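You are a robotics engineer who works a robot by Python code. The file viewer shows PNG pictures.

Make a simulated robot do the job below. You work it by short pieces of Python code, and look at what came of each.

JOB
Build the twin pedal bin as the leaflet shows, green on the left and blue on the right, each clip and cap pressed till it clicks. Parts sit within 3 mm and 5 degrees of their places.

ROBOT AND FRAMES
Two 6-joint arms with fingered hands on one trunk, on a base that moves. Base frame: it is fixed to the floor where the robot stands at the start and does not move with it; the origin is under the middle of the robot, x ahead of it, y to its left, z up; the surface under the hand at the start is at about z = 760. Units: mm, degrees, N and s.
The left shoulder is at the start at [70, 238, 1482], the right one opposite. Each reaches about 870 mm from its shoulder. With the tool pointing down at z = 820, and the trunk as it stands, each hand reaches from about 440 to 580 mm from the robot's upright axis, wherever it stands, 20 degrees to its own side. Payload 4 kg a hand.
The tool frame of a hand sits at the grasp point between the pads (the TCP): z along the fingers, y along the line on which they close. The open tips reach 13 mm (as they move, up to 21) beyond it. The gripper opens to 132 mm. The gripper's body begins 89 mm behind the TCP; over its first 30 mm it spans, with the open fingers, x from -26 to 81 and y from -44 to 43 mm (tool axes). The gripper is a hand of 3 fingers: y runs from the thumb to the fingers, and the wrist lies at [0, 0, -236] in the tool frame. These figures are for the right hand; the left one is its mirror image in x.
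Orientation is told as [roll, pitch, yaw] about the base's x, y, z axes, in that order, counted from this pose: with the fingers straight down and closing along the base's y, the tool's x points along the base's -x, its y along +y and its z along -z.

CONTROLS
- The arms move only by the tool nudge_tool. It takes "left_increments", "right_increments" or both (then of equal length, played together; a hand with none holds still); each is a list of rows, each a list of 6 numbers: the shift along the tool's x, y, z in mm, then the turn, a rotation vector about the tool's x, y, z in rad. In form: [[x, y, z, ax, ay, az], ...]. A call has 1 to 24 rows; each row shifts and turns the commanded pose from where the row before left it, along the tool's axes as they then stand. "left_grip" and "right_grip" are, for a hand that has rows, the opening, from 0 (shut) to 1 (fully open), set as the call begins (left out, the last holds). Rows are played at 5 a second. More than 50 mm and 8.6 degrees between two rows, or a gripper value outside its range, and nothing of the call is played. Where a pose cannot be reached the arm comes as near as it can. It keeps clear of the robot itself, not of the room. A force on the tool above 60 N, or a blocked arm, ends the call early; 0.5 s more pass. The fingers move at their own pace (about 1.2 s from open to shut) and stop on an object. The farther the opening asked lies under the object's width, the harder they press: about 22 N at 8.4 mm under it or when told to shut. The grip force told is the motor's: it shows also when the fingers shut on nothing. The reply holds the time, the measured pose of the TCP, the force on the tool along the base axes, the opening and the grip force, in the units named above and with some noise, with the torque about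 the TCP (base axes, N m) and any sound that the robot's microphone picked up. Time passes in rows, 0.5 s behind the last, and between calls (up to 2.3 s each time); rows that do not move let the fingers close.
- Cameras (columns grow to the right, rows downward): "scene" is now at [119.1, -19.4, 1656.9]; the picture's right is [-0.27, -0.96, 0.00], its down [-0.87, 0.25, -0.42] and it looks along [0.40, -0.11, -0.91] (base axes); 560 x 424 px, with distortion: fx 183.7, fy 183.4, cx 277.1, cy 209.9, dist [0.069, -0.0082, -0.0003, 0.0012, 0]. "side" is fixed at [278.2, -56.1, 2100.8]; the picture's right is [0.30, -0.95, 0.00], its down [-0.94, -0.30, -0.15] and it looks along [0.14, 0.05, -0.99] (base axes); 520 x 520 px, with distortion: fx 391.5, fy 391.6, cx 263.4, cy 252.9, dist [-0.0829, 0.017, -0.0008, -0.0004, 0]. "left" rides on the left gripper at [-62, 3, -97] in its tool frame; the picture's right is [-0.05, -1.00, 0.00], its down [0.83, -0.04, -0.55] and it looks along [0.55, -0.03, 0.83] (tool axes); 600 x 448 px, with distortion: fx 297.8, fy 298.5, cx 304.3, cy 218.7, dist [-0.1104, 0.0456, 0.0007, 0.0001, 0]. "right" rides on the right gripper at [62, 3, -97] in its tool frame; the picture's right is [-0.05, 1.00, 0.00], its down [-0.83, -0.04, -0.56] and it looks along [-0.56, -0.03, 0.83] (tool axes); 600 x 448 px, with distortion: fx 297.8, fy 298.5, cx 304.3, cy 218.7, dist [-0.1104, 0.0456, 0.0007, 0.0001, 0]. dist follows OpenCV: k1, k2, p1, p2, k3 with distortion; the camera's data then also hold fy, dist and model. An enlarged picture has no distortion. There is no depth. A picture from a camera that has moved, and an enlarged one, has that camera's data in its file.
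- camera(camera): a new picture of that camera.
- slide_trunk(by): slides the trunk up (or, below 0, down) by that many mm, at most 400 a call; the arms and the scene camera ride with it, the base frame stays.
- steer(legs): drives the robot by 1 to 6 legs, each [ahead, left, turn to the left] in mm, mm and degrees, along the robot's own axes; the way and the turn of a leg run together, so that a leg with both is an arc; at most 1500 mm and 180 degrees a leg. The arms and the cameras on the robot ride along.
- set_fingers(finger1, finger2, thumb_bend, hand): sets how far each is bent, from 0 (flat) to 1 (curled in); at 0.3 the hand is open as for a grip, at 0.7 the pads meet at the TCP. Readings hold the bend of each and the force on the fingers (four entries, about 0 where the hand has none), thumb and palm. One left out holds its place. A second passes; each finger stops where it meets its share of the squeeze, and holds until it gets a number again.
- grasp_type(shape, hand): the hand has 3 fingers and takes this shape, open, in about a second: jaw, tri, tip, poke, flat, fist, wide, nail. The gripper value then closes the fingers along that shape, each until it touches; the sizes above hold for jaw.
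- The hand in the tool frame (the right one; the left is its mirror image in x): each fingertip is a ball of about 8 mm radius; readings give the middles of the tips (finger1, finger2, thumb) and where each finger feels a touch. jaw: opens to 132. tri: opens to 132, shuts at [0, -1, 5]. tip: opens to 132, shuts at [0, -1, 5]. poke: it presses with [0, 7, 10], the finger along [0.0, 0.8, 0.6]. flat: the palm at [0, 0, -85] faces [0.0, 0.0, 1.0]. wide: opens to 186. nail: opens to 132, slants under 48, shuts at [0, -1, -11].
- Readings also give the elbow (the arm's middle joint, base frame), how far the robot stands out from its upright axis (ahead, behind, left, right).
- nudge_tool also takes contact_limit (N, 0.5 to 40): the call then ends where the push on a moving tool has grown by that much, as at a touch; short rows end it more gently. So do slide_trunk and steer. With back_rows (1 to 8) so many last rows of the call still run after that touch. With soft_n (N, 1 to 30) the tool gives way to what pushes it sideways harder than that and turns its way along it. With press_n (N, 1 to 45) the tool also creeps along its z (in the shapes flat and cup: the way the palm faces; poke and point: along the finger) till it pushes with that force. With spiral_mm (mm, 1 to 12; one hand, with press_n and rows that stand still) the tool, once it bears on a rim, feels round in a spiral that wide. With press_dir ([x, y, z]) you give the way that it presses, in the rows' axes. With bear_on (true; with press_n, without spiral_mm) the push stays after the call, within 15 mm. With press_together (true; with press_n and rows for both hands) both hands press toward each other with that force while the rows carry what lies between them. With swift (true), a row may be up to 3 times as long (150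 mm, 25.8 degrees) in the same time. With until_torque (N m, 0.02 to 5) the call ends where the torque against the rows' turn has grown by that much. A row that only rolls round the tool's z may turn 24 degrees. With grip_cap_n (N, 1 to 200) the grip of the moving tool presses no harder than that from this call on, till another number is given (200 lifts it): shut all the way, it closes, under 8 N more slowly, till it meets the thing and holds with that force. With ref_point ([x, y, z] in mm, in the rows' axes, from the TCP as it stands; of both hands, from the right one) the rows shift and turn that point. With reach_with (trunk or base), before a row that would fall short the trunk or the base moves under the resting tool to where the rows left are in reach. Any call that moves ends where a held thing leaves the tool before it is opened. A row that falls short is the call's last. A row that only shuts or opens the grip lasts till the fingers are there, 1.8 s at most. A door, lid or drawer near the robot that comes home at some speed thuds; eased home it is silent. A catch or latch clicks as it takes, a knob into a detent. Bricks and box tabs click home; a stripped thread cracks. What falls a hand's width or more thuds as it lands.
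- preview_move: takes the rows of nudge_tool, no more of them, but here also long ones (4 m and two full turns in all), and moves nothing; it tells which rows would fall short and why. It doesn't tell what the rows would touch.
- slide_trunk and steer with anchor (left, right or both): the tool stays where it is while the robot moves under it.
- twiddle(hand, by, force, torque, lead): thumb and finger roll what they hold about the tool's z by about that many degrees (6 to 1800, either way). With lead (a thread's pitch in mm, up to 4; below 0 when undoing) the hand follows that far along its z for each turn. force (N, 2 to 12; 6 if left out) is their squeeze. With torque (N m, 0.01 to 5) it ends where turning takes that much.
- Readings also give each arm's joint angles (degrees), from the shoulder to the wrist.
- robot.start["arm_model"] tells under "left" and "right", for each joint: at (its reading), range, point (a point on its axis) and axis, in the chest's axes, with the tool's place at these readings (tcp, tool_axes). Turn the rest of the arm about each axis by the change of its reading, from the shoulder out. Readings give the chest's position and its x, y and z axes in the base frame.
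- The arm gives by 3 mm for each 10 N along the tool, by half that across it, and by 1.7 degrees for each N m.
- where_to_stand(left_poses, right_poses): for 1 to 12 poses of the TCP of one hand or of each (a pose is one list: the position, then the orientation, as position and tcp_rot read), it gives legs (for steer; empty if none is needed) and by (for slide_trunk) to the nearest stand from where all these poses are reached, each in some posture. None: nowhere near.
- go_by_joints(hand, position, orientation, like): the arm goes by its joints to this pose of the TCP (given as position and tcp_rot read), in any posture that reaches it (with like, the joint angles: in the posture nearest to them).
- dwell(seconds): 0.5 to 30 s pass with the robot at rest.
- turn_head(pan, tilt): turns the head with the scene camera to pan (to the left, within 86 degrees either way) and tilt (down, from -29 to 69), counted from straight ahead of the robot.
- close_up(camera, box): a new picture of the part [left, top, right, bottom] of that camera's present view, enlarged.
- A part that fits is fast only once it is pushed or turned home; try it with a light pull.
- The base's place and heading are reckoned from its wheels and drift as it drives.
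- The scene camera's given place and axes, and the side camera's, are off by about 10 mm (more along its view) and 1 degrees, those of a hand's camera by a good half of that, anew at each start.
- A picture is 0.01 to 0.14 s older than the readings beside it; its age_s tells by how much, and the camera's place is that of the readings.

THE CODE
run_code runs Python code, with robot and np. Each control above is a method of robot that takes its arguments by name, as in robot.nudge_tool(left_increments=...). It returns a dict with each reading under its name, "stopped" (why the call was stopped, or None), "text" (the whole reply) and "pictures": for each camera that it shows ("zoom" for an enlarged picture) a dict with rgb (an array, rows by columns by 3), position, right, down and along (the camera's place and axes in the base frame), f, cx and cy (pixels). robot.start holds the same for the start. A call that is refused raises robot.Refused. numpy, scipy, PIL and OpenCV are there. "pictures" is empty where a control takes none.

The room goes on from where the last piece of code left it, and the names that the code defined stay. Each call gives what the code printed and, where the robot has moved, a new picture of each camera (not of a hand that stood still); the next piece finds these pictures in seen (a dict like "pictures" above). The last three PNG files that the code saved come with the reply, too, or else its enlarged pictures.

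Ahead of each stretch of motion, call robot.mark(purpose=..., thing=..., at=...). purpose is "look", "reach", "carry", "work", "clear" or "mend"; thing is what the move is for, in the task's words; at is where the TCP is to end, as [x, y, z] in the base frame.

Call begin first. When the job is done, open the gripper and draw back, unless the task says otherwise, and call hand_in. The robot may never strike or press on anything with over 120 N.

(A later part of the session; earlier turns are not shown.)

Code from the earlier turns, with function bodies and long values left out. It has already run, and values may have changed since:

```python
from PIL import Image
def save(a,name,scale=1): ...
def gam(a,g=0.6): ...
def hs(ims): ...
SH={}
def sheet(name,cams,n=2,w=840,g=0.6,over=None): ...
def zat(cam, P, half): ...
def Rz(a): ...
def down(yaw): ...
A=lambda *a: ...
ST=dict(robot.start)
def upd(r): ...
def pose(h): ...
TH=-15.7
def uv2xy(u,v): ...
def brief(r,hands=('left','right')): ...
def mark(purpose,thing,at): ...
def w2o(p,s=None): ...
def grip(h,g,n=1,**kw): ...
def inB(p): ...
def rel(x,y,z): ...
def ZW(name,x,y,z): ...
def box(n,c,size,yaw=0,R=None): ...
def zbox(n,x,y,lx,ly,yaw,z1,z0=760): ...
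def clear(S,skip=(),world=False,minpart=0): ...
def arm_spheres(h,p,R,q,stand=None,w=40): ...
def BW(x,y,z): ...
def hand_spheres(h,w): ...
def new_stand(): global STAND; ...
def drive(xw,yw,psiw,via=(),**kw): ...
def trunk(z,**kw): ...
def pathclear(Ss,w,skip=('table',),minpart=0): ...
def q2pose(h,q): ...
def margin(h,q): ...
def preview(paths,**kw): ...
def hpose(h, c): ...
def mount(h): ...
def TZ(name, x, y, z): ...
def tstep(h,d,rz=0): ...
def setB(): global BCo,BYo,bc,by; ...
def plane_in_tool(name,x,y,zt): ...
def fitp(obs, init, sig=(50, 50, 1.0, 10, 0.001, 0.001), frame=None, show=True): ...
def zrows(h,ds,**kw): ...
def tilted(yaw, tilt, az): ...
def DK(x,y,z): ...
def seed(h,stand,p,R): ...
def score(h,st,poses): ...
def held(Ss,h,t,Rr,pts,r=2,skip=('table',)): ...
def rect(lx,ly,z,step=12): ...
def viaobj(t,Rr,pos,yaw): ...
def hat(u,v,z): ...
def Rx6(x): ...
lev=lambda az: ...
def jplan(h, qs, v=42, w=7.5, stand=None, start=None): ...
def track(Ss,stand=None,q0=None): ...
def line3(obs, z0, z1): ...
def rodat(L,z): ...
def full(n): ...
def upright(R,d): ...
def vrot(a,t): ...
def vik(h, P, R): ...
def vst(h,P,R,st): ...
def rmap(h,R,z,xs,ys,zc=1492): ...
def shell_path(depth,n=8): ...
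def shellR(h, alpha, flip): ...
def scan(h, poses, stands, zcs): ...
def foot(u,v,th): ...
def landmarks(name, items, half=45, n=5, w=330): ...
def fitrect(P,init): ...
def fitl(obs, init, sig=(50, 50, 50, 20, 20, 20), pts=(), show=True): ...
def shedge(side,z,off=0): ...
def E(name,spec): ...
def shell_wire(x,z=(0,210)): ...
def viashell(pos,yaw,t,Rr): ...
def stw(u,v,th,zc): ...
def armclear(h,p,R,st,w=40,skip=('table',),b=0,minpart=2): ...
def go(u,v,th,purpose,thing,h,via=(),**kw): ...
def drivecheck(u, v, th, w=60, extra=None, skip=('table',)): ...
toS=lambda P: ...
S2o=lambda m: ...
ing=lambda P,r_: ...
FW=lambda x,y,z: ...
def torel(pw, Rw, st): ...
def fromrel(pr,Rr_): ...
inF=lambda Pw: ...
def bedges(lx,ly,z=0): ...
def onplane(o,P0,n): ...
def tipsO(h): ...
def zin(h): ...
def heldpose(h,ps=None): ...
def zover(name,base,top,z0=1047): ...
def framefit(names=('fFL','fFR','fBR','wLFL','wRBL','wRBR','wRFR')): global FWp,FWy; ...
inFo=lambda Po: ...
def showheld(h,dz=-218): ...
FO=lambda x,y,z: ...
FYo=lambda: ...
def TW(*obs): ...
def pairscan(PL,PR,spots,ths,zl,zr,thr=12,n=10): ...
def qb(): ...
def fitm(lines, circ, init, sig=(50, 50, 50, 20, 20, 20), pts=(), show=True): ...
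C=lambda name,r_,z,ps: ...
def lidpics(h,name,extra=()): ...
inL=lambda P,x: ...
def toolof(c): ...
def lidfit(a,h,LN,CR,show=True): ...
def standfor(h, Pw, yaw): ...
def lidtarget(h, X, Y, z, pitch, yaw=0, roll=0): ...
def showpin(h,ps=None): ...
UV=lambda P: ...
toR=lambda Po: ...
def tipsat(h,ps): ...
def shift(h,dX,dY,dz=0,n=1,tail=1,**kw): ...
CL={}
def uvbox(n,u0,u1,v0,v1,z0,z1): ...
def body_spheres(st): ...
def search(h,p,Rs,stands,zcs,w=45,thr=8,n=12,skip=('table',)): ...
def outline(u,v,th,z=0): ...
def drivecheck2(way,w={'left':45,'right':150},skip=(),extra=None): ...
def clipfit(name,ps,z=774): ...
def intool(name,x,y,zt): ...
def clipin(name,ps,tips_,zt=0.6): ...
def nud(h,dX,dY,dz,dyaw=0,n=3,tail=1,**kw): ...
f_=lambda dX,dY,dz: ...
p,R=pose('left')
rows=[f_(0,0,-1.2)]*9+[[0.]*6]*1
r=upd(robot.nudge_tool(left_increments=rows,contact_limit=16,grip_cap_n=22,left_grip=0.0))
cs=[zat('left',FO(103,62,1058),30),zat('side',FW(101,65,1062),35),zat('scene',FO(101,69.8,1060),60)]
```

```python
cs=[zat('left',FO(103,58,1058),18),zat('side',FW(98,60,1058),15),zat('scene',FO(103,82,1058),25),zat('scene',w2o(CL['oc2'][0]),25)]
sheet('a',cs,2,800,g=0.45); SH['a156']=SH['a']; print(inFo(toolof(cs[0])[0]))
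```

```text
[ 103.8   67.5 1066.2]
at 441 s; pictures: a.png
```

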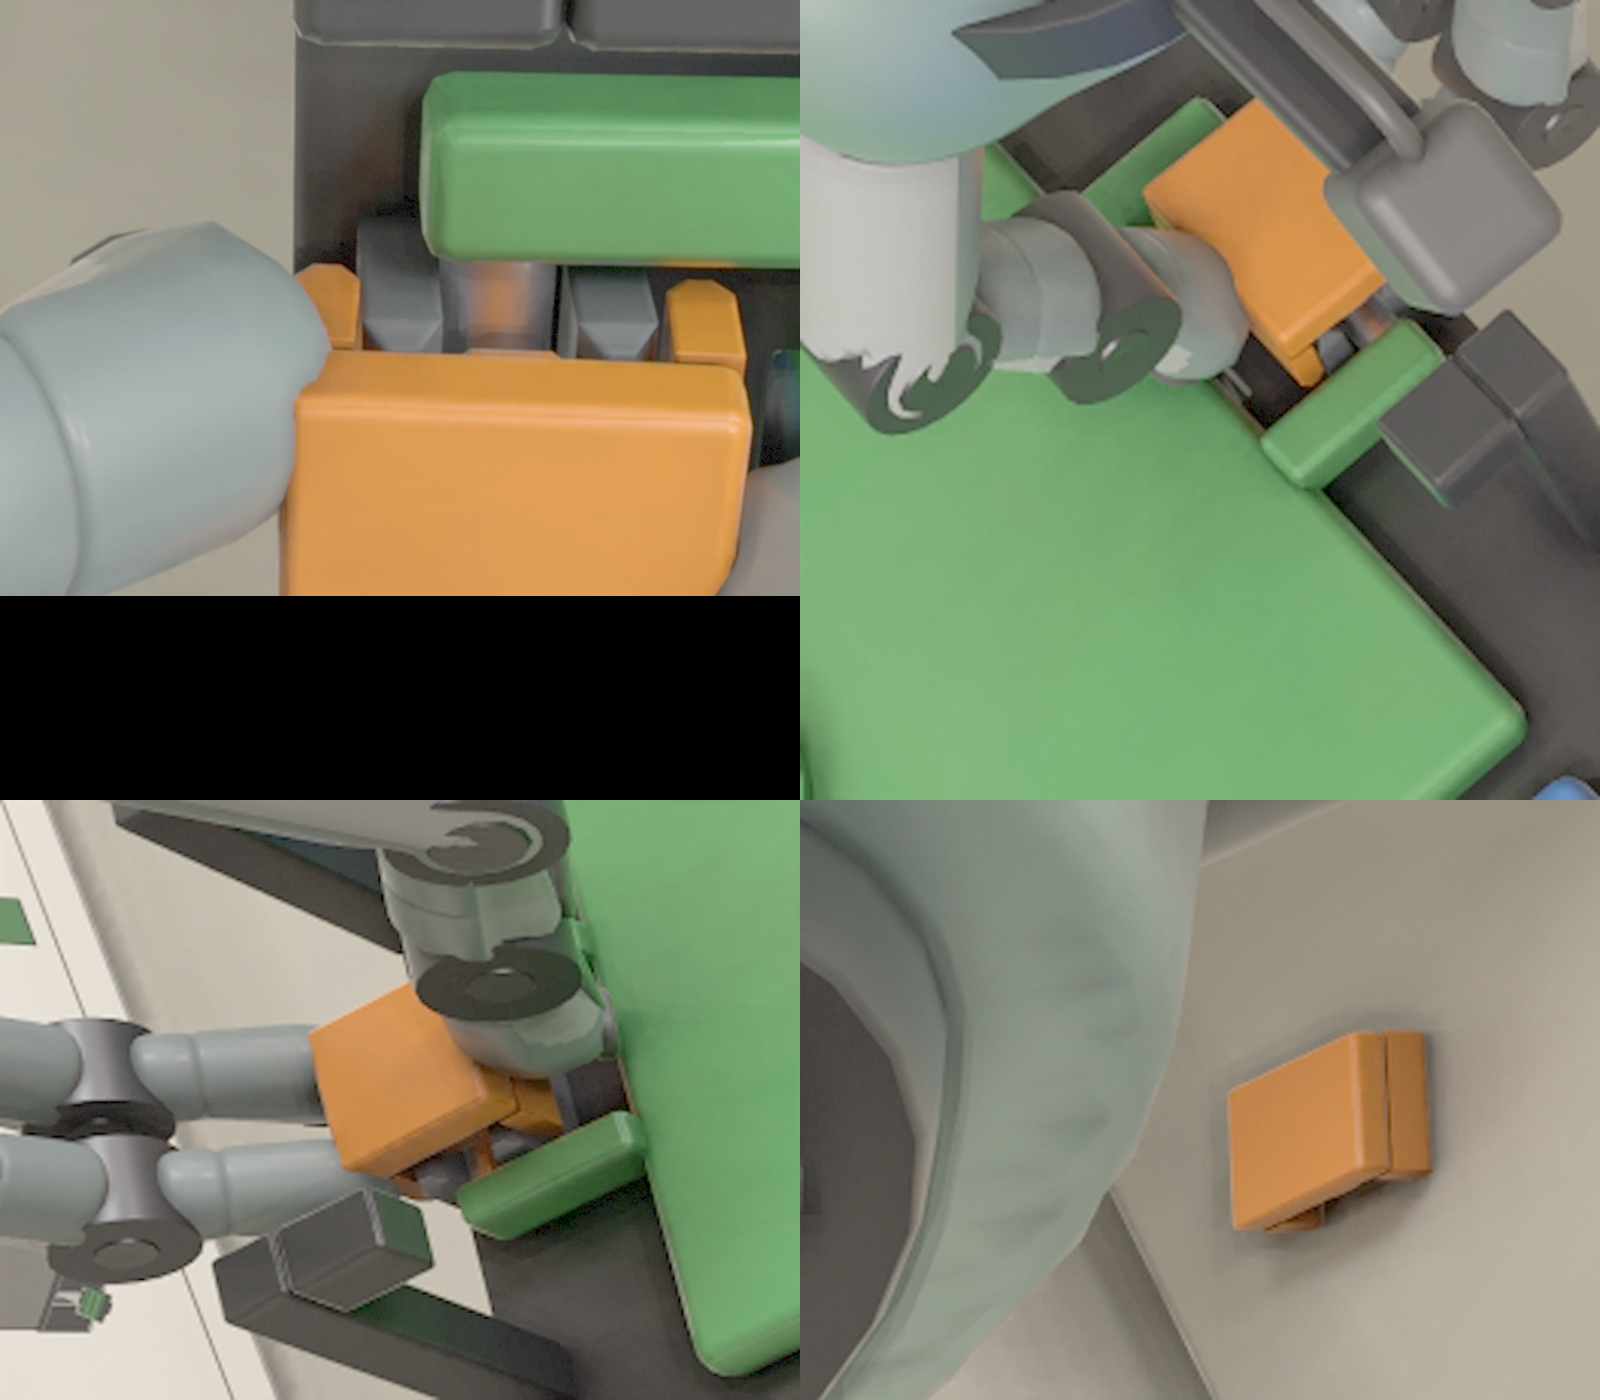

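```python
p,R=pose('left')
r=upd(robot.nudge_tool(left_increments=[f_(0.2,1.0,0.5)]*2+[[0.]*6])); brief(r,['left'])
r=upd(robot.nudge_tool(left_increments=[f_(0,0.3,0)]*3+[[0.]*6]*6,press_n=27)); brief(r,['left'])
cs=[zat('left',FO(103,58,1058),22),zat('side',FW(98,60,1058),15),zat('scene',FO(103,82,1058),25)]
sheet('a',cs,3,560,g=0.45); SH['a157']=SH['a']; print(inFo(toolof(cs[0])[0]))
```

```text
t=442.4 stop=None
 left p=[642.3, 442.7, 1066.7] rpy=[-0.8, -0.3, -110.9] F=[-0.7, 1.5, 1.4] M=[0.0, 0.01, -0.01] w=21.0 gf=22.1 ff=[10.2, 10.4, 0.0, 0.0, 22.8, 0.1] q=[46, 34, 0, 40, 24, -90, 81]
 NOTE left_touch: [[-12.8, 12.3, 4.2], [11.0, 10.8, 3.6], [0.0, -10.9, 3.1]] | left joints allow a turn about the tool's z of: [250.0, -90.0]
t=444.5 stop=None
 left p=[641.6, 444.0, 1062.8] rpy=[-0.5, -1.1, -110.8] F=[-0.2, 3.6, 25.9] M=[-0.01, 0.05, 0.08] w=23.0 gf=22.4 ff=[12.3, 12.6, 0.0, 0.0, 55.6, 0.1] q=[47, 34, 0, 36, 23, -88, 80]
 NOTE left_mean force: [0.36, 3.72, 25.37] | left_touch: [[-12.6, 12.9, 3.9], [11.5, 12.2, 3.6], [-1.9, -12.8, 5.5]] | right_mean force: [-0.01, -0.13, -0.11] | left joints allow a turn about the tool's z of: [250.0, -90.0] | heard: snap
[ 102.7   69.5 1062.4]
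at 445 s; pictures: scene, right, left, side, a.png
```

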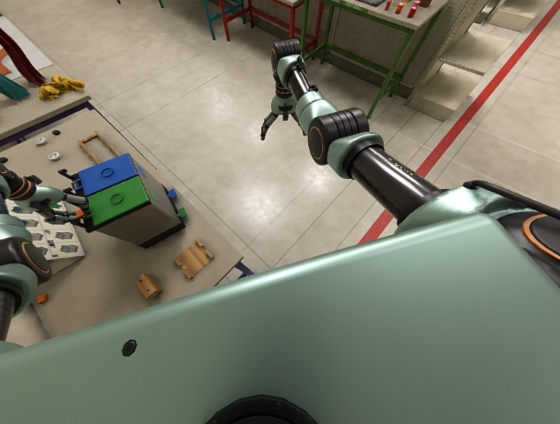

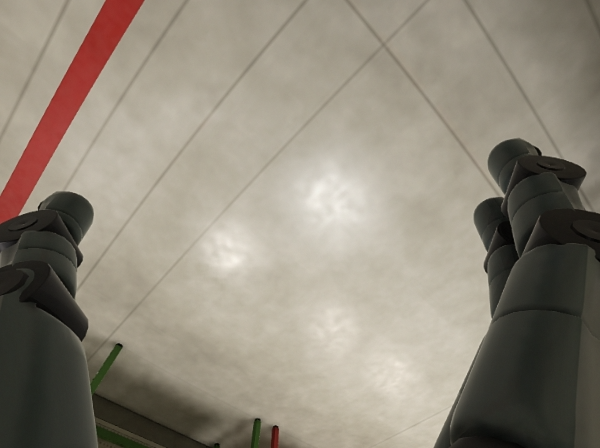

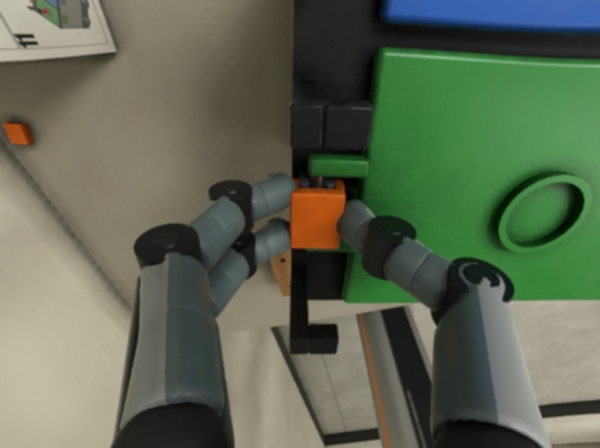

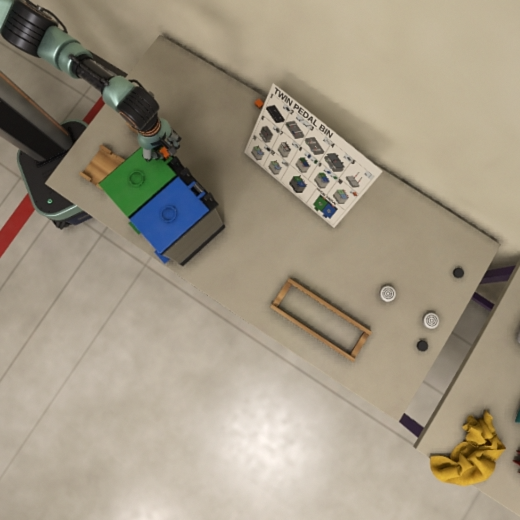

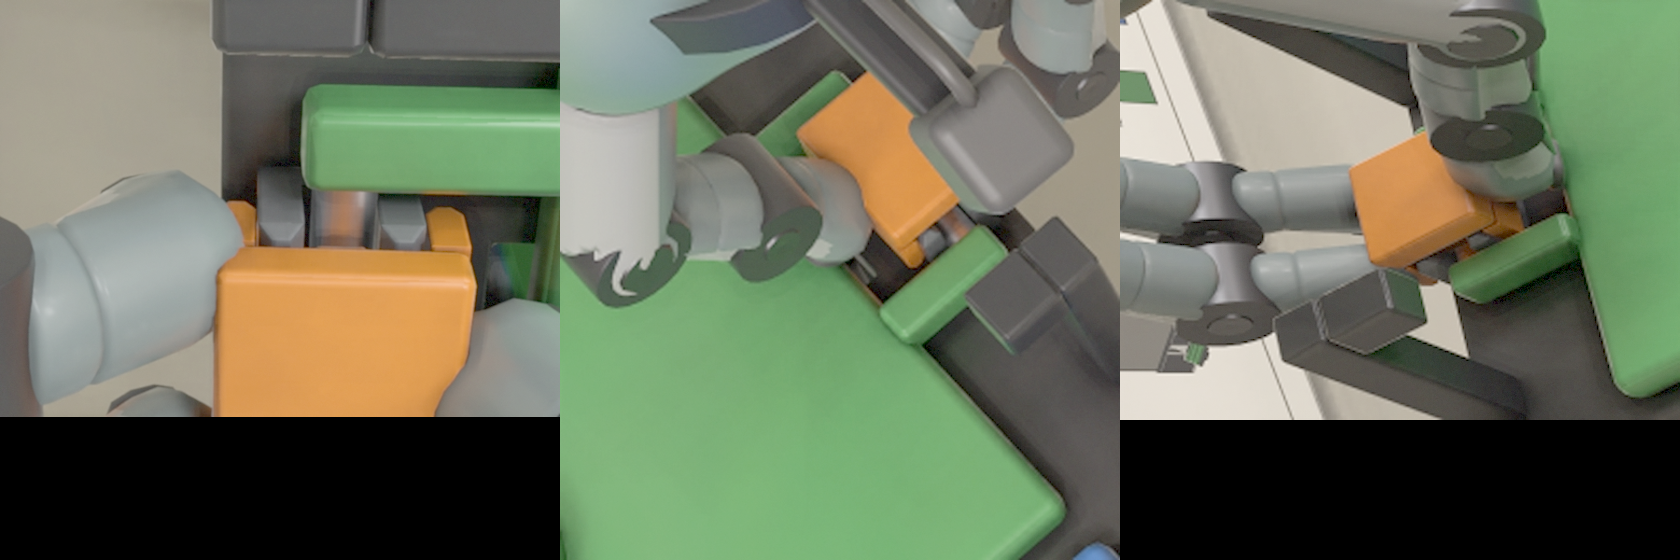

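```python
r=zrows('left',[2,2,2,0,0,0]); print(r['left_finger forces'])
Fz=r['left_force'][2]
r=zrows('left',[max(1,(Fz+5)*0.3)/2]*2+[0,0,0]); print(r['left_finger forces'],r['left_force'])
cs=[zat('left',FO(103,58,1058),22),zat('side',FW(98,60,1058),15),zat('scene',FO(103,82,1058),25)]
sheet('a',cs,3,560,g=0.45); SH['a158']=SH['a']; print(inFo(toolof(cs[0])[0]))
```

```text
left z 1063.1 F [-1.4, 3.3, 17.2] w 23.0 ['left_mean force: [-1.05, 3.77, 17.67]']
[11.5, 11.3, 0.0, 0.0, 52.4, 0.0]
left z 1063.6 F [-1.8, 2.2, 6.4] w 22.8 ['left_mean force: [-0.97, 2.05, 6.4]']
[10.1, 10.3, 0.1, 0.1, 43.6, 0.0] [-1.8, 2.2, 6.4]
[ 103.1   69.5 1064.2]
at 447 s; pictures: scene, right, side, a.png
```

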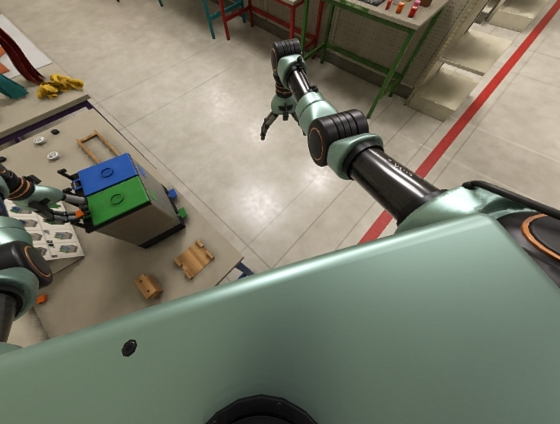

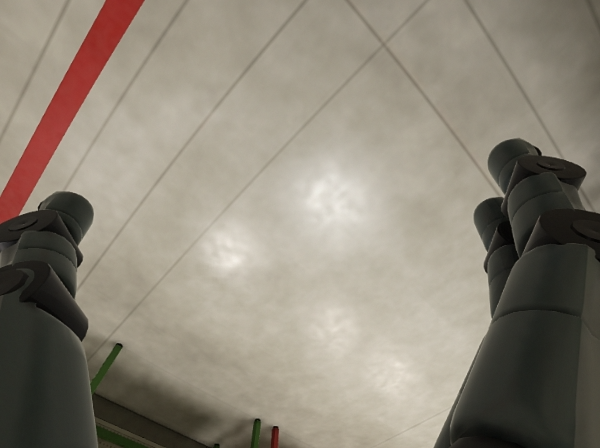

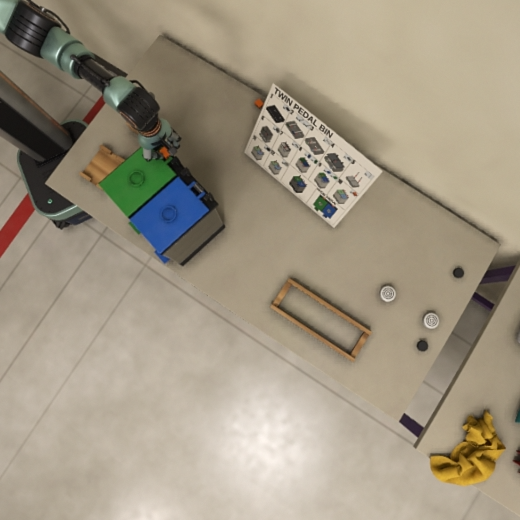

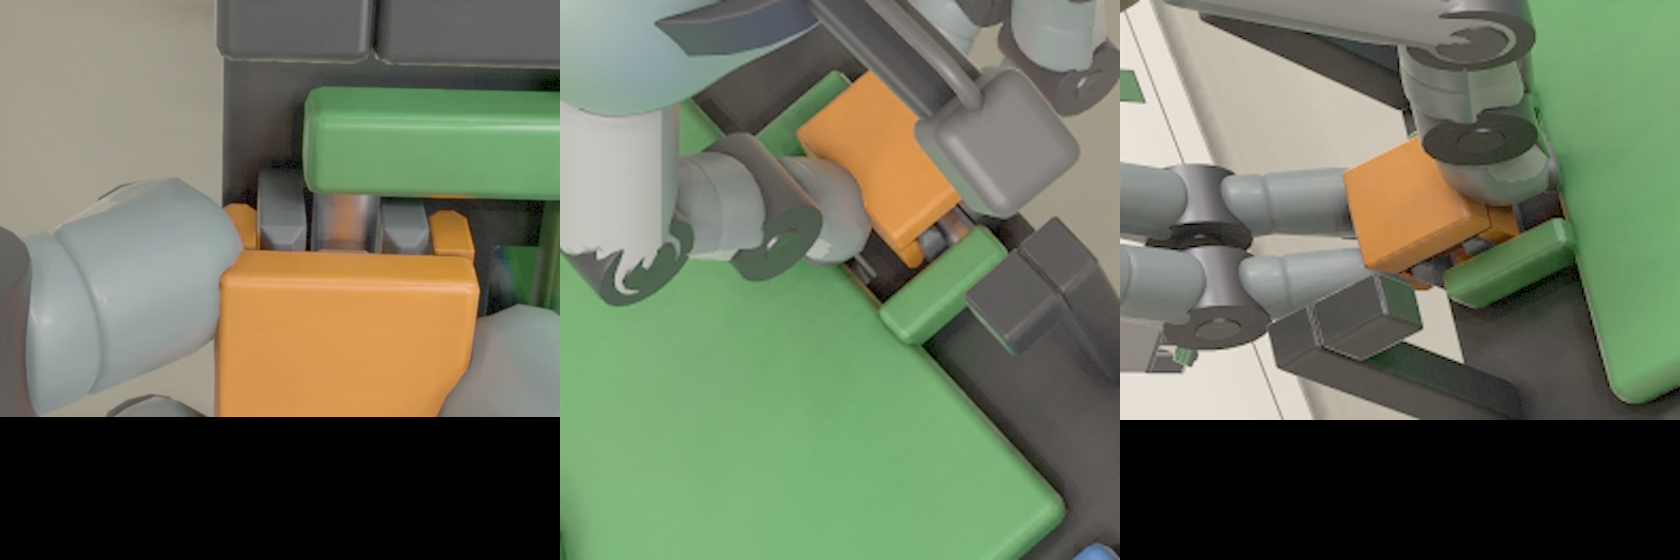

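```python
r=zrows('left',[2.2,2.2,2.2,0,0,0]); print(r['left_finger forces'],r['left_force'],r.get('left_touch'))
cs=[zat('left',FO(103,58,1058),22),zat('side',FW(98,60,1058),15),zat('scene',FO(103,82,1058),25)]
sheet('a',cs,3,560,g=0.45); SH['a159']=SH['a']; print(inFo(toolof(cs[0])[0]))
```

```text
left z 1065.0 F [-1.5, 2.5, -2.3] w 22.2 ['left_mean force: [-1.77, 1.48, -1.62]']
[9.1, 8.9, 0.0, 0.1, 35.4, 0.0] [-1.5, 2.5, -2.3] [[-11.9, 11.7, 4.2], [11.1, 11.2, 3.9], [-0.8, -13.3, 4.2]]
[ 103.6   70.6 1065.4]
at 448 s; pictures: scene, side, a.png
```

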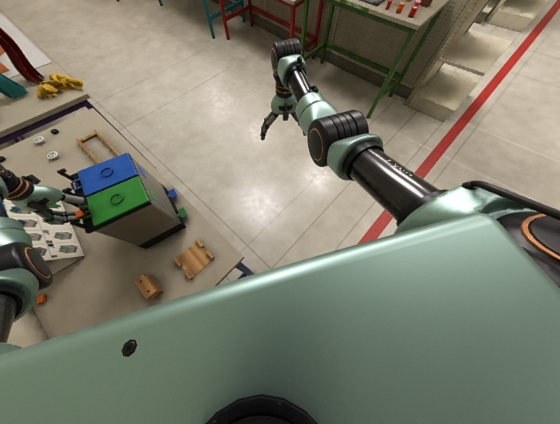

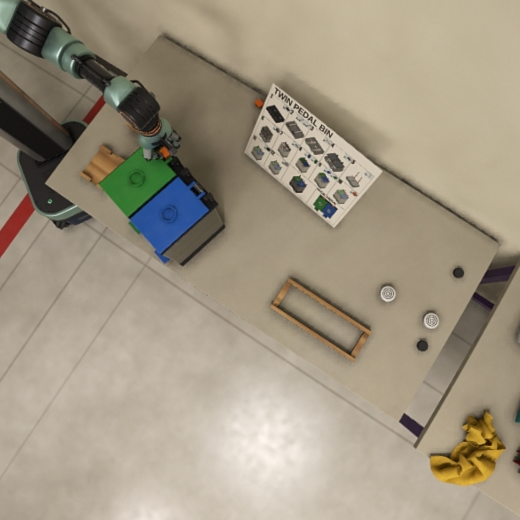

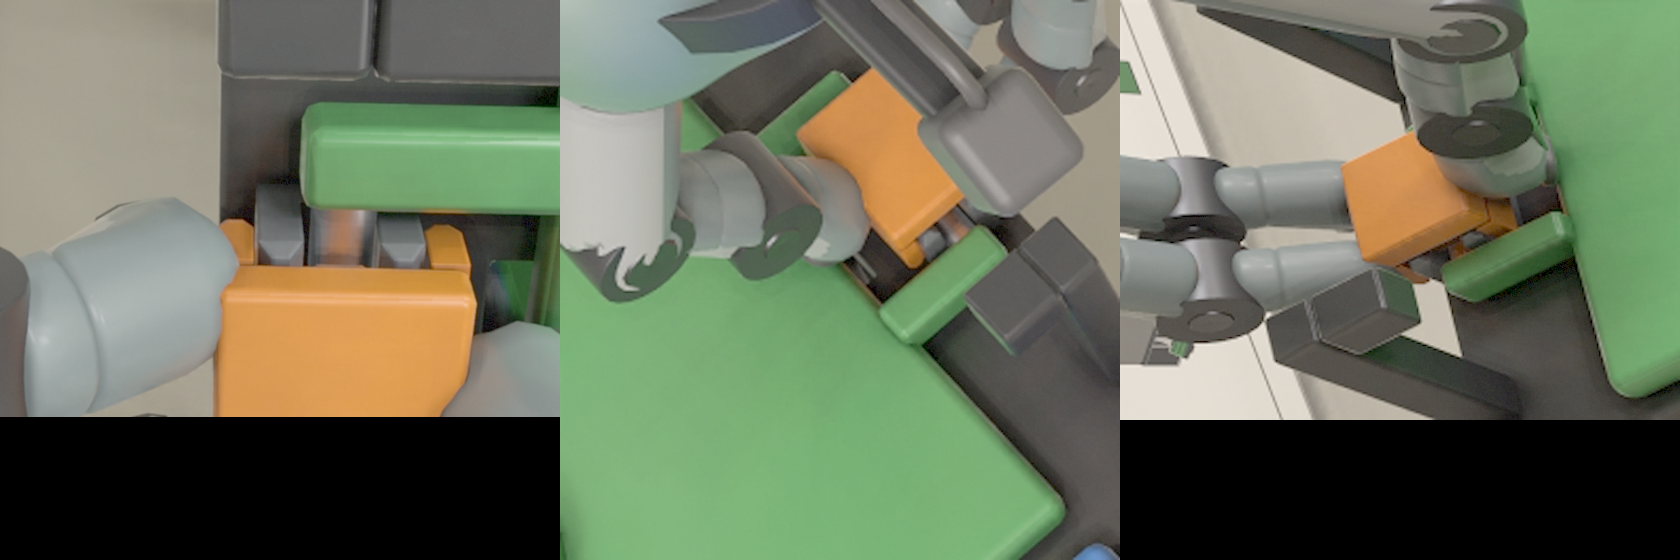

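```python
r=zrows('left',[2.2,2.2,0,0,0]); print(r['left_finger forces'],r['left_force'])
c_pull=zat('side',FW(98,60,1058),15)
mark('clear','orange hinge clip',pose('left')[0])
r=grip('left',42/186)
cs=[c_pull,zat('side',FW(98,60,1058),15),zat('left',FO(103,66,1058),28),zat('scene',FO(103,76,1058),25)]
sheet('a',cs,2,800,g=0.45); SH['a160']=SH['a']; print(inFo(toolof(cs[2])[0]))
```

```text
left z 1066.2 F [-3.8, 0.0, -8.6] w 21.5 ['left_mean force: [-3.63, -0.08, -8.47]']
[8.0, 8.2, 0.0, 0.1, 27.9, 0.1] [-3.8, 0.0, -8.6]
t=452.1 stop=None
 left p=[643.4, 445.2, 1066.6] rpy=[-0.9, -0.4, -110.9] F=[0.1, 0.1, 3.4] M=[0.11, 0.1, -0.01] w=49.2 gf=0.0 ff=[0.0, 0.0, 0.0, 0.0, 3.3, 0.1] q=[45, 34, 0, 41, 24, -91, 81]
 NOTE left_mean force: [-0.16, -0.63, 0.74] | left_touch: [-, -, [2.3, -40.9, 14.2]] | right_mean force: [0.15, 0.14, -0.26] | left joints allow a turn about the tool's z of: [250.0, -90.0]
  tips [[-12.7, 28.3, 5.1], [11.6, 29.3, 4.6], [0.5, -36.8, 4.8]] bend [0.58, 0.57, 0.53]
[ 103.1   70.8 1067.3]
at 452 s; pictures: scene, left, side, a.png
```

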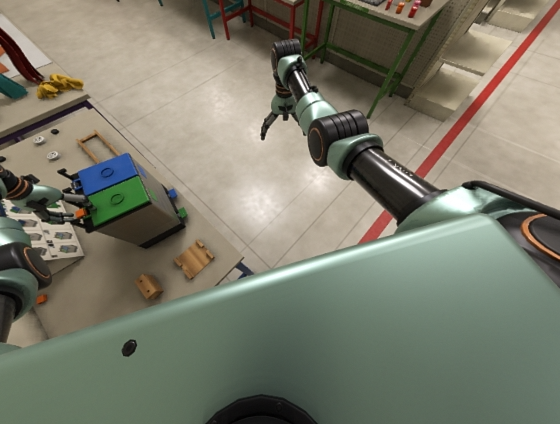

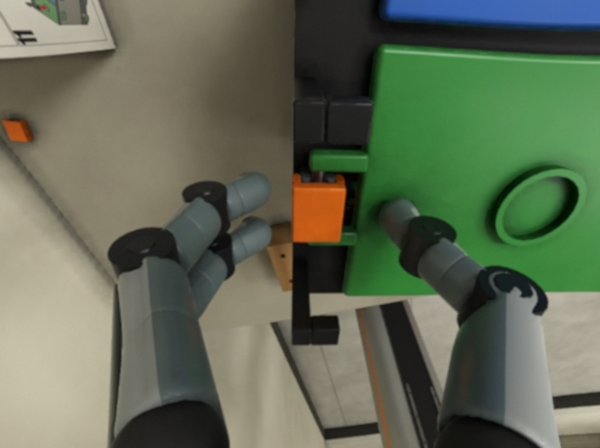

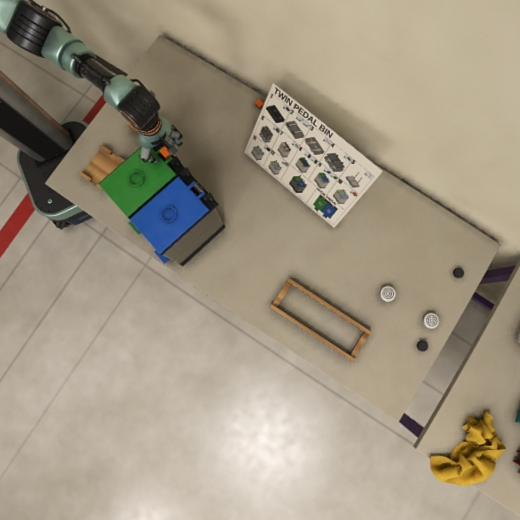

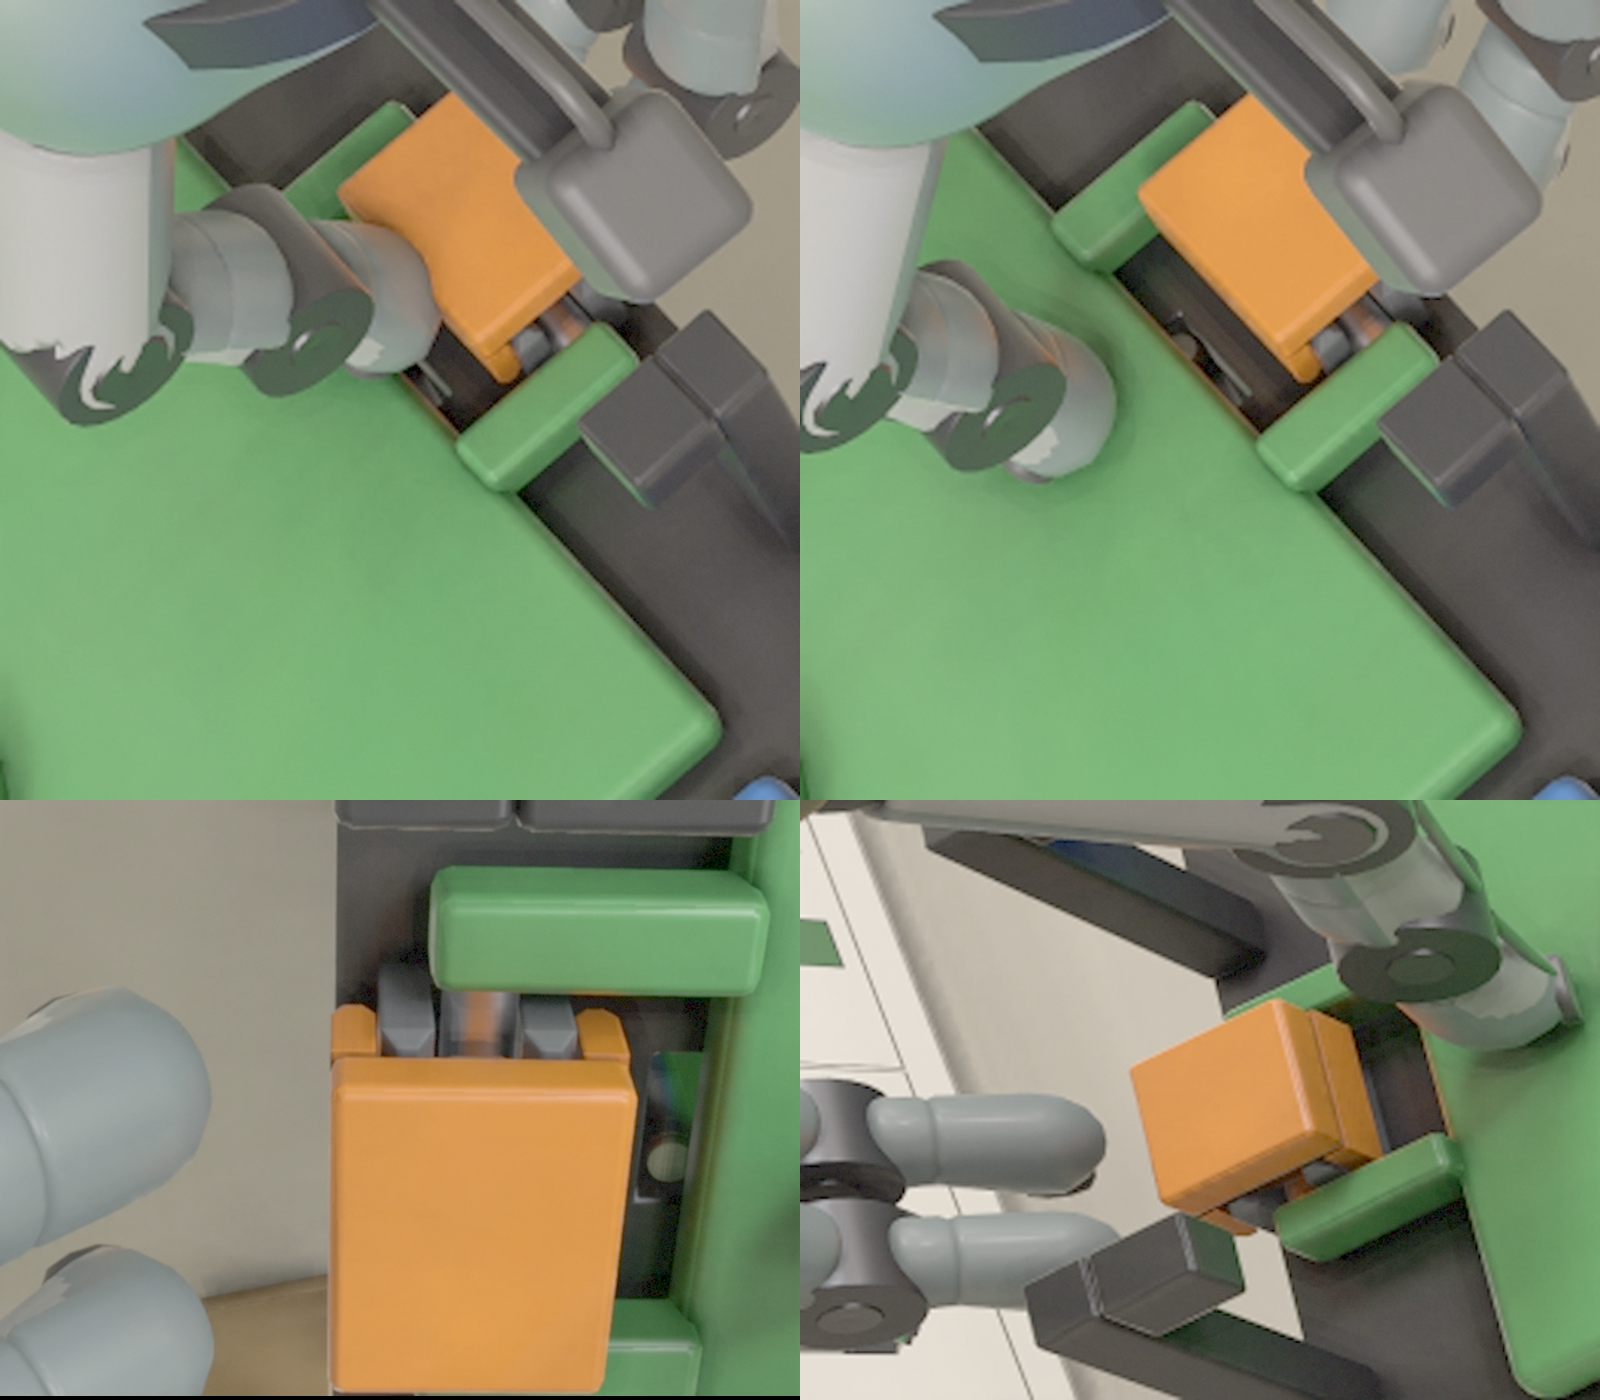

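```python
def crop2(name,boxes,scale=4):
    ims=[]
    for (x0,y0,x1,y1) in boxes:
        for c_,s_,X0,Y0,w_,h_ in SH[name]:
            if X0<=x0<X0+w_ and Y0<=y0<Y0+h_:
                im=Image.fromarray(gam(c_['rgb'],0.45)).resize((w_,h_),Image.BICUBIC).crop((x0-X0,y0-Y0,x1-X0,y1-Y0)); ims.append(np.array(im.resize((im.width*scale,im.height*scale),Image.BICUBIC)))
    save(hs(ims),'b.png')
crop2('a160',[(1180,1080,1400,1280),(1250,250,1450,450)],4)
```

```text
at 452 s; pictures: b.png
```

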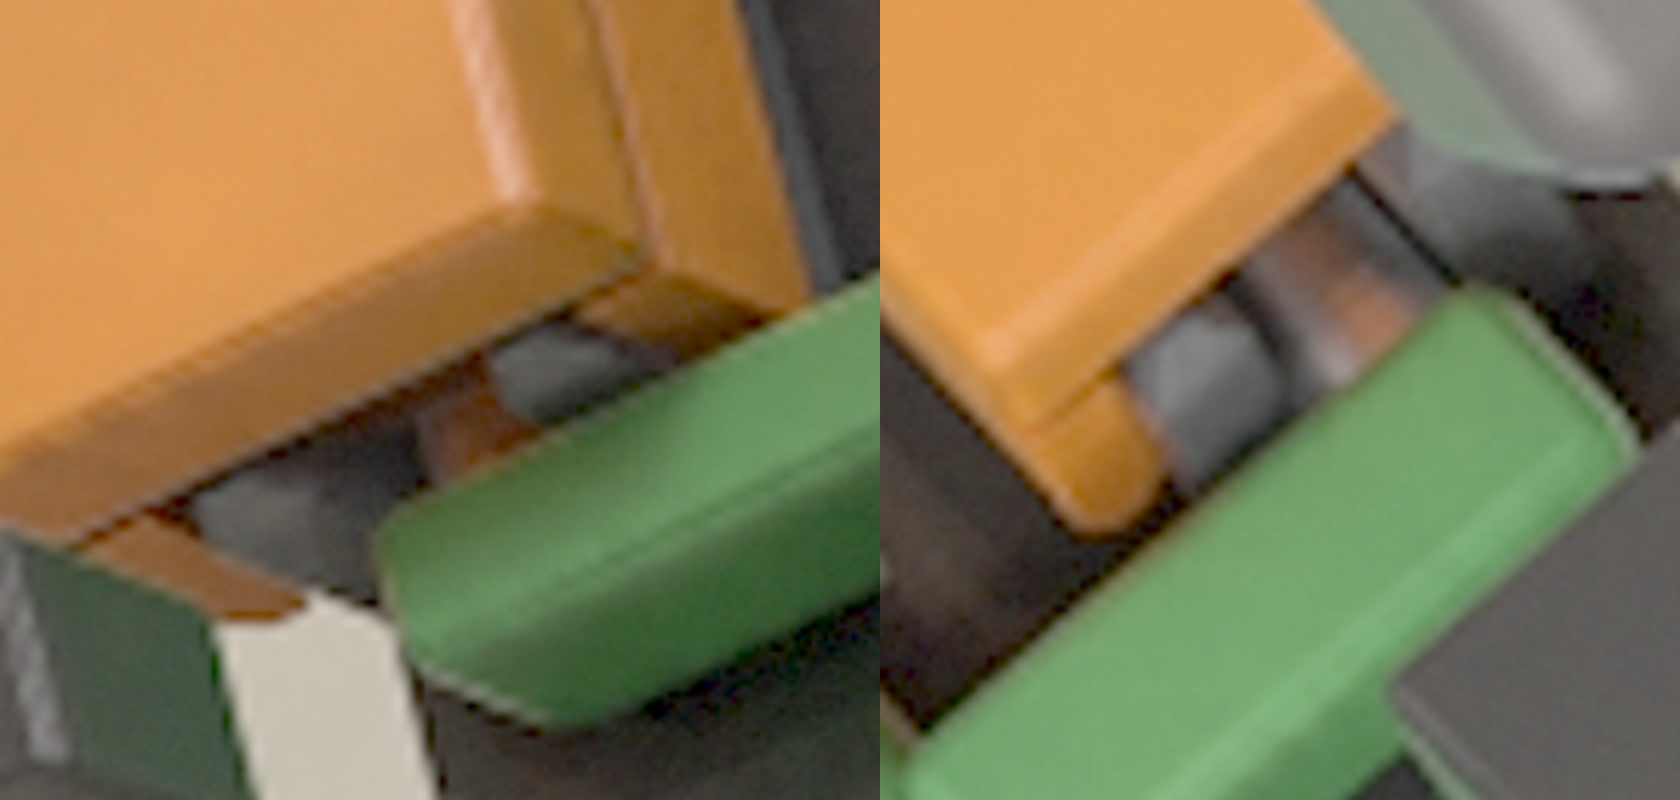

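```python
cs=[zat('scene',np.r_[w2o(np.r_[uv2xy(820,400),860])],220),zat('left',w2o(np.r_[uv2xy(900,440),770]),130)]
sheet('a',cs,2,840,g=0.55); SH['a161']=SH['a']
p2=A(978.7,203.9,774.5); Rp2=tilted(56.7,1.0,-33.3)
print('tool z',Rp2[:,2],'tool y',Rp2[:,1])
back=Rz(TH+15)@A(-70,0,0)
stands=[(u,v,th) for u in range(80,200,10) for v in range(40,300,20) for th in range(-60,-10,5)]
res=[]
for zc in (1250,1280):
    poses=[(p2,Rp2),(p2+A(0,0,345),Rp2),(p2+back+A(0,0,345),Rp2)]
    M=scan('left',poses,stands,[zc,1492,1492])[:,:,0]
    for i in np.where(M.min(1)>7)[0]:
        st=stw(*stands[i],zc); bc=clear(body_spheres(st),world=True)
        if bc[0][1][0]<35: continue
        q,mg=vst('left',p2,Rp2,st); Sx=arm_spheres('left',p2,Rp2,q[0,0],st,34); ac=clear(Sx[Sx[:,4]>=3],('table','wall'),world=True)
        res.append((stands[i],zc,np.round(M[i]).astype(int).tolist(),ac[:2],bc[0],np.round(q[0,0]).astype(int).tolist()))
res.sort(key=lambda x:-min(x[3][0][1][0],45)-1.5*min(x[2]))
for x in res[:14]: print(x)
```

```text
tool z [ 0. -0. -1.] tool y [-0.8  0.5 -0. ]
at 452 s; pictures: a.png
```

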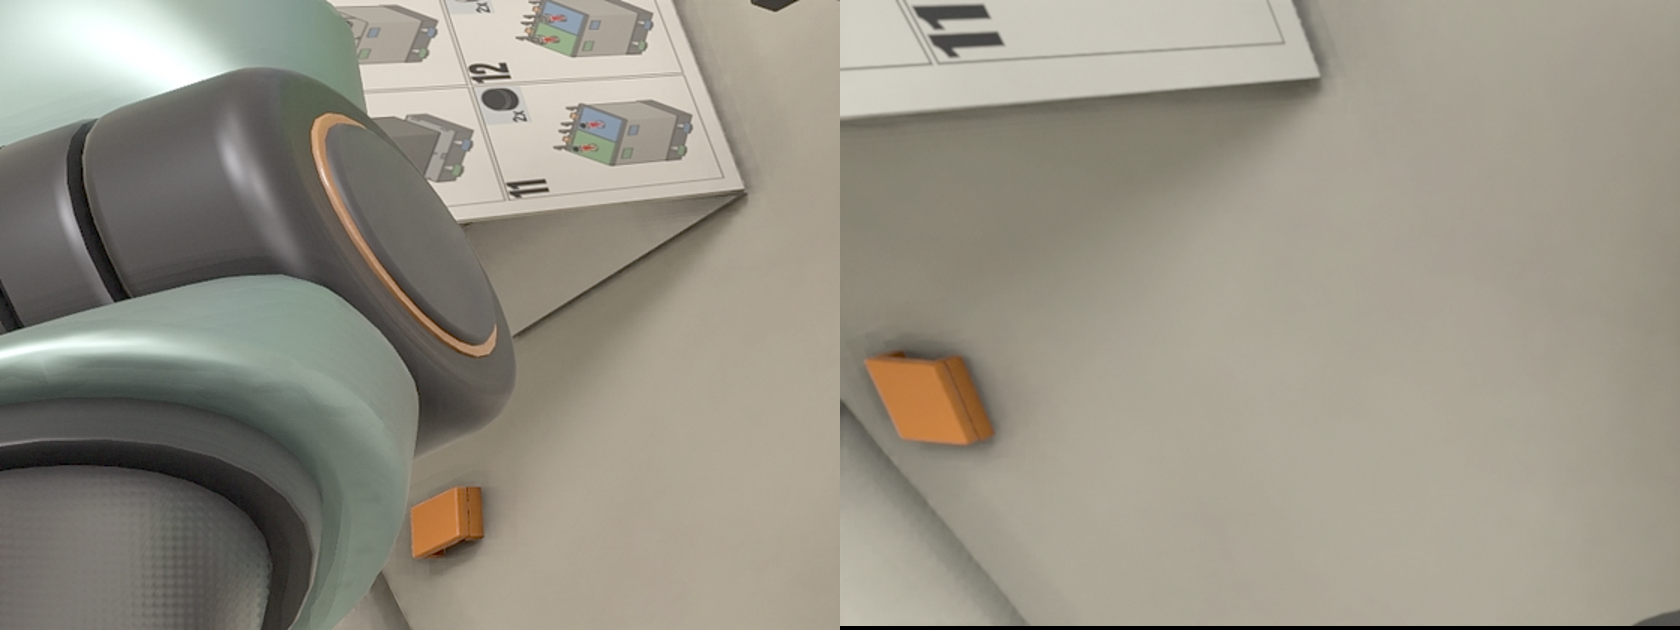

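```python
for s in [(140,140,-40),(140,200,-30),(150,160,-35),(130,180,-40)]:
    for (p,R),zc in zip(poses,[1270,1492,1492]):
        q,mg=vst('left',p,R,stw(*s,zc)); print(s,zc,np.round(q[0,0]).astype(int).tolist(),np.round(mg[0,0]))
```

```text
(140, 140, -40) 1270 [17, 56, 0, 38, 55, -75, 160] 12.0
(140, 140, -40) 1492 [-51, 106, 0, 60, 131, -53, 166] -30.0
(140, 140, -40) 1492 [-32, 97, 0, 87, 99, -57, -161] -29.0
(140, 200, -30) 1270 [37, 37, 0, 36, 29, -80, 163] 9.0
(140, 200, -30) 1492 [34, 45, 0, 59, 36, -100, 171] 1.0
(140, 200, -30) 1492 [15, 53, 0, 83, 51, -100, -173] -1.0
(150, 160, -35) 1270 [23, 49, 0, 44, 45, -79, 164] 8.0
(150, 160, -35) 1492 [16, 62, 0, 64, 58, -92, 175] -3.0
(150, 160, -35) 1492 [-32, 97, 0, 86, 99, -58, -167] -21.0
(130, 180, -40) 1270 [21, 52, 0, 40, 49, -77, 164] 8.0
(130, 180, -40) 1492 [10, 67, 0, 61, 65, -88, 176] -4.0
(130, 180, -40) 1492 [-23, 91, 0, 87, 92, -66, -161] -20.0
at 452 s; pictures: none, as the robot has not moved
```

```python
res=[]
stands=[(u,v,th) for u in range(80,200,10) for v in range(40,300,15) for th in range(-50,-10,5)]
for zc in (1230,1260,1290):
    M=scan('left',[(p2,Rp2)],stands,[zc])[:,0,0]
    for i in np.where(M>7.5)[0]:
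        st=stw(*stands[i],zc); bc=clear(body_spheres(st),world=True)
        if bc[0][1][0]<35: continue
        q,mg=vst('left',p2,Rp2,st); Sx=arm_spheres('left',p2,Rp2,q[0,0],st,34); ac=clear(Sx[Sx[:,4]>=3],('table','wall'),world=True)
        if q[0,0,1]<50: res.append((stands[i],zc,round(M[i]),ac[:3],bc[:2],np.round(q[0,0]).astype(int).tolist()))
res.sort(key=lambda x:-min(x[3][0][1][0],45)-1.5*x[2])
for x in res[:14]: print(x)
```

```text
((170, 70, -30), 1260, 16, [('leaf', (37, 4)), ('post3', (40, 5)), ('post2', (42, 5))], [('table', (37, 8)), ('post3', (123, 9))], [29, 50, 0, 34, 43, -78, 152])
((170, 115, -30), 1290, 16, [('post2', (37, 5)), ('leaf', (40, 4)), ('post1', (52, 5))], [('table', (37, 8)), ('post3', (138, 9))], [29, 45, 0, 35, 39, -76, 156])
((150, 130, -35), 1290, 12, [('leaf', (40, 4)), ('post2', (46, 5)), ('post1', (61, 5))], [('table', (50, 8)), ('bin', (140, 9))], [28, 48, 0, 30, 43, -74, 155])
((160, 130, -30), 1290, 13, [('post2', (38, 5)), ('leaf', (40, 4)), ('post1', (51, 5))], [('table', (47, 8)), ('bin', (138, 9))], [33, 43, 0, 31, 36, -75, 156])
((170, 100, -30), 1290, 13, [('leaf', (38, 4)), ('post2', (49, 5)), ('post1', (64, 5))], [('table', (37, 8)), ('post3', (141, 9))], [31, 45, 0, 31, 40, -75, 154])
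((150, 145, -35), 1290, 14, [('post2', (36, 5)), ('leaf', (40, 3)), ('post1', (47, 5))], [('table', (50, 8)), ('bin', (132, 9))], [26, 47, 0, 34, 43, -75, 158])
((160, 85, -30), 1260, 13, [('leaf', (37, 4)), ('post2', (40, 5)), ('post3', (40, 5))], [('table', (47, 8)), ('post3', (122, 9))], [33, 48, 0, 31, 39, -78, 152])
((160, 130, -35), 1290, 13, [('post2', (37, 5)), ('leaf', (40, 3)), ('post1', (48, 5))], [('table', (40, 8)), ('post3', (137, 9))], [22, 49, 0, 38, 47, -75, 159])
((140, 160, -35), 1290, 12, [('post2', (38, 5)), ('leaf', (40, 3)), ('post1', (48, 5))], [('table', (60, 8)), ('bin', (127, 9))], [32, 45, 0, 30, 39, -74, 157])
((170, 85, -30), 1260, 17, [('post2', (29, 5)), ('post3', (37, 5)), ('leaf', (39, 4))], [('table', (37, 8)), ('post3', (118, 9))], [27, 49, 0, 38, 43, -79, 155])
((170, 130, -25), 1290, 12, [('post2', (35, 5)), ('leaf', (40, 4)), ('post1', (47, 5))], [('table', (44, 8)), ('bin', (136, 9))], [38, 37, 0, 30, 29, -76, 155])
((170, 85, -25), 1260, 13, [('post2', (33, 5)), ('leaf', (37, 4)), ('post3', (38, 5))], [('table', (44, 8)), ('post3', (121, 9))], [39, 42, 0, 31, 32, -79, 152])
((120, 205, -40), 1290, 11, [('post2', (36, 5)), ('leaf', (40, 3)), ('post1', (40, 5))], [('table', (72, 8)), ('bin', (116, 9))], [30, 47, 0, 29, 41, -73, 161])
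((150, 160, -30), 1290, 12, [('post2', (34, 5)), ('leaf', (40, 3)), ('post1', (41, 5))], [('table', (57, 8)), ('bin', (125, 9))], [37, 40, 0, 30, 32, -75, 158])
at 452 s; pictures: none, as the robot has not moved
```

```python
S2_=(155,130,-32)
q,mg=vst('left',p2,Rp2,stw(*S2_,1290)); print(q[0,0],mg)
h0=ST['robot x, y, heading'][2]
Rt=down(56.7-(S2_[2]+TH)-14+h0); pt_=rel(425,622,1125)
p,R=pose('left')
W=[(p+A(0,0,45),R),(pt_,Rt)]
Ss=preview({'left':W},v=40); pathclear(Ss,42); print([np.round(inFo(p)).tolist() for p,R in Ss['left']])
```

```text
[ 31.9  44.7   0.   30.3  38.4 -74.5 155.4] [[12.3 12.3]]
left rows 12 margins [22, 17, 15, 14, 14, 14, 15, 16, 17, 12, 6, 4] dq 9 q [  9.  64.   0.  77.  63. -93. 168.]
every row is in reach
left clearance [('bin', (13, 0, 0)), ('post0', (13, 0, 4)), ('post1', (31, 0, 0))]
[[104.0, 72.0, 1082.0], [110.0, 79.0, 1107.0], [120.0, 91.0, 1113.0], [130.0, 103.0, 1115.0], [140.0, 116.0, 1117.0], [150.0, 128.0, 1118.0], [160.0, 140.0, 1119.0], [171.0, 152.0, 1121.0], [181.0, 164.0, 1122.0], [191.0, 176.0, 1124.0], [197.0, 184.0, 1125.0], [200.0, 188.0, 1125.0]]
at 452 s; pictures: scene, side
```

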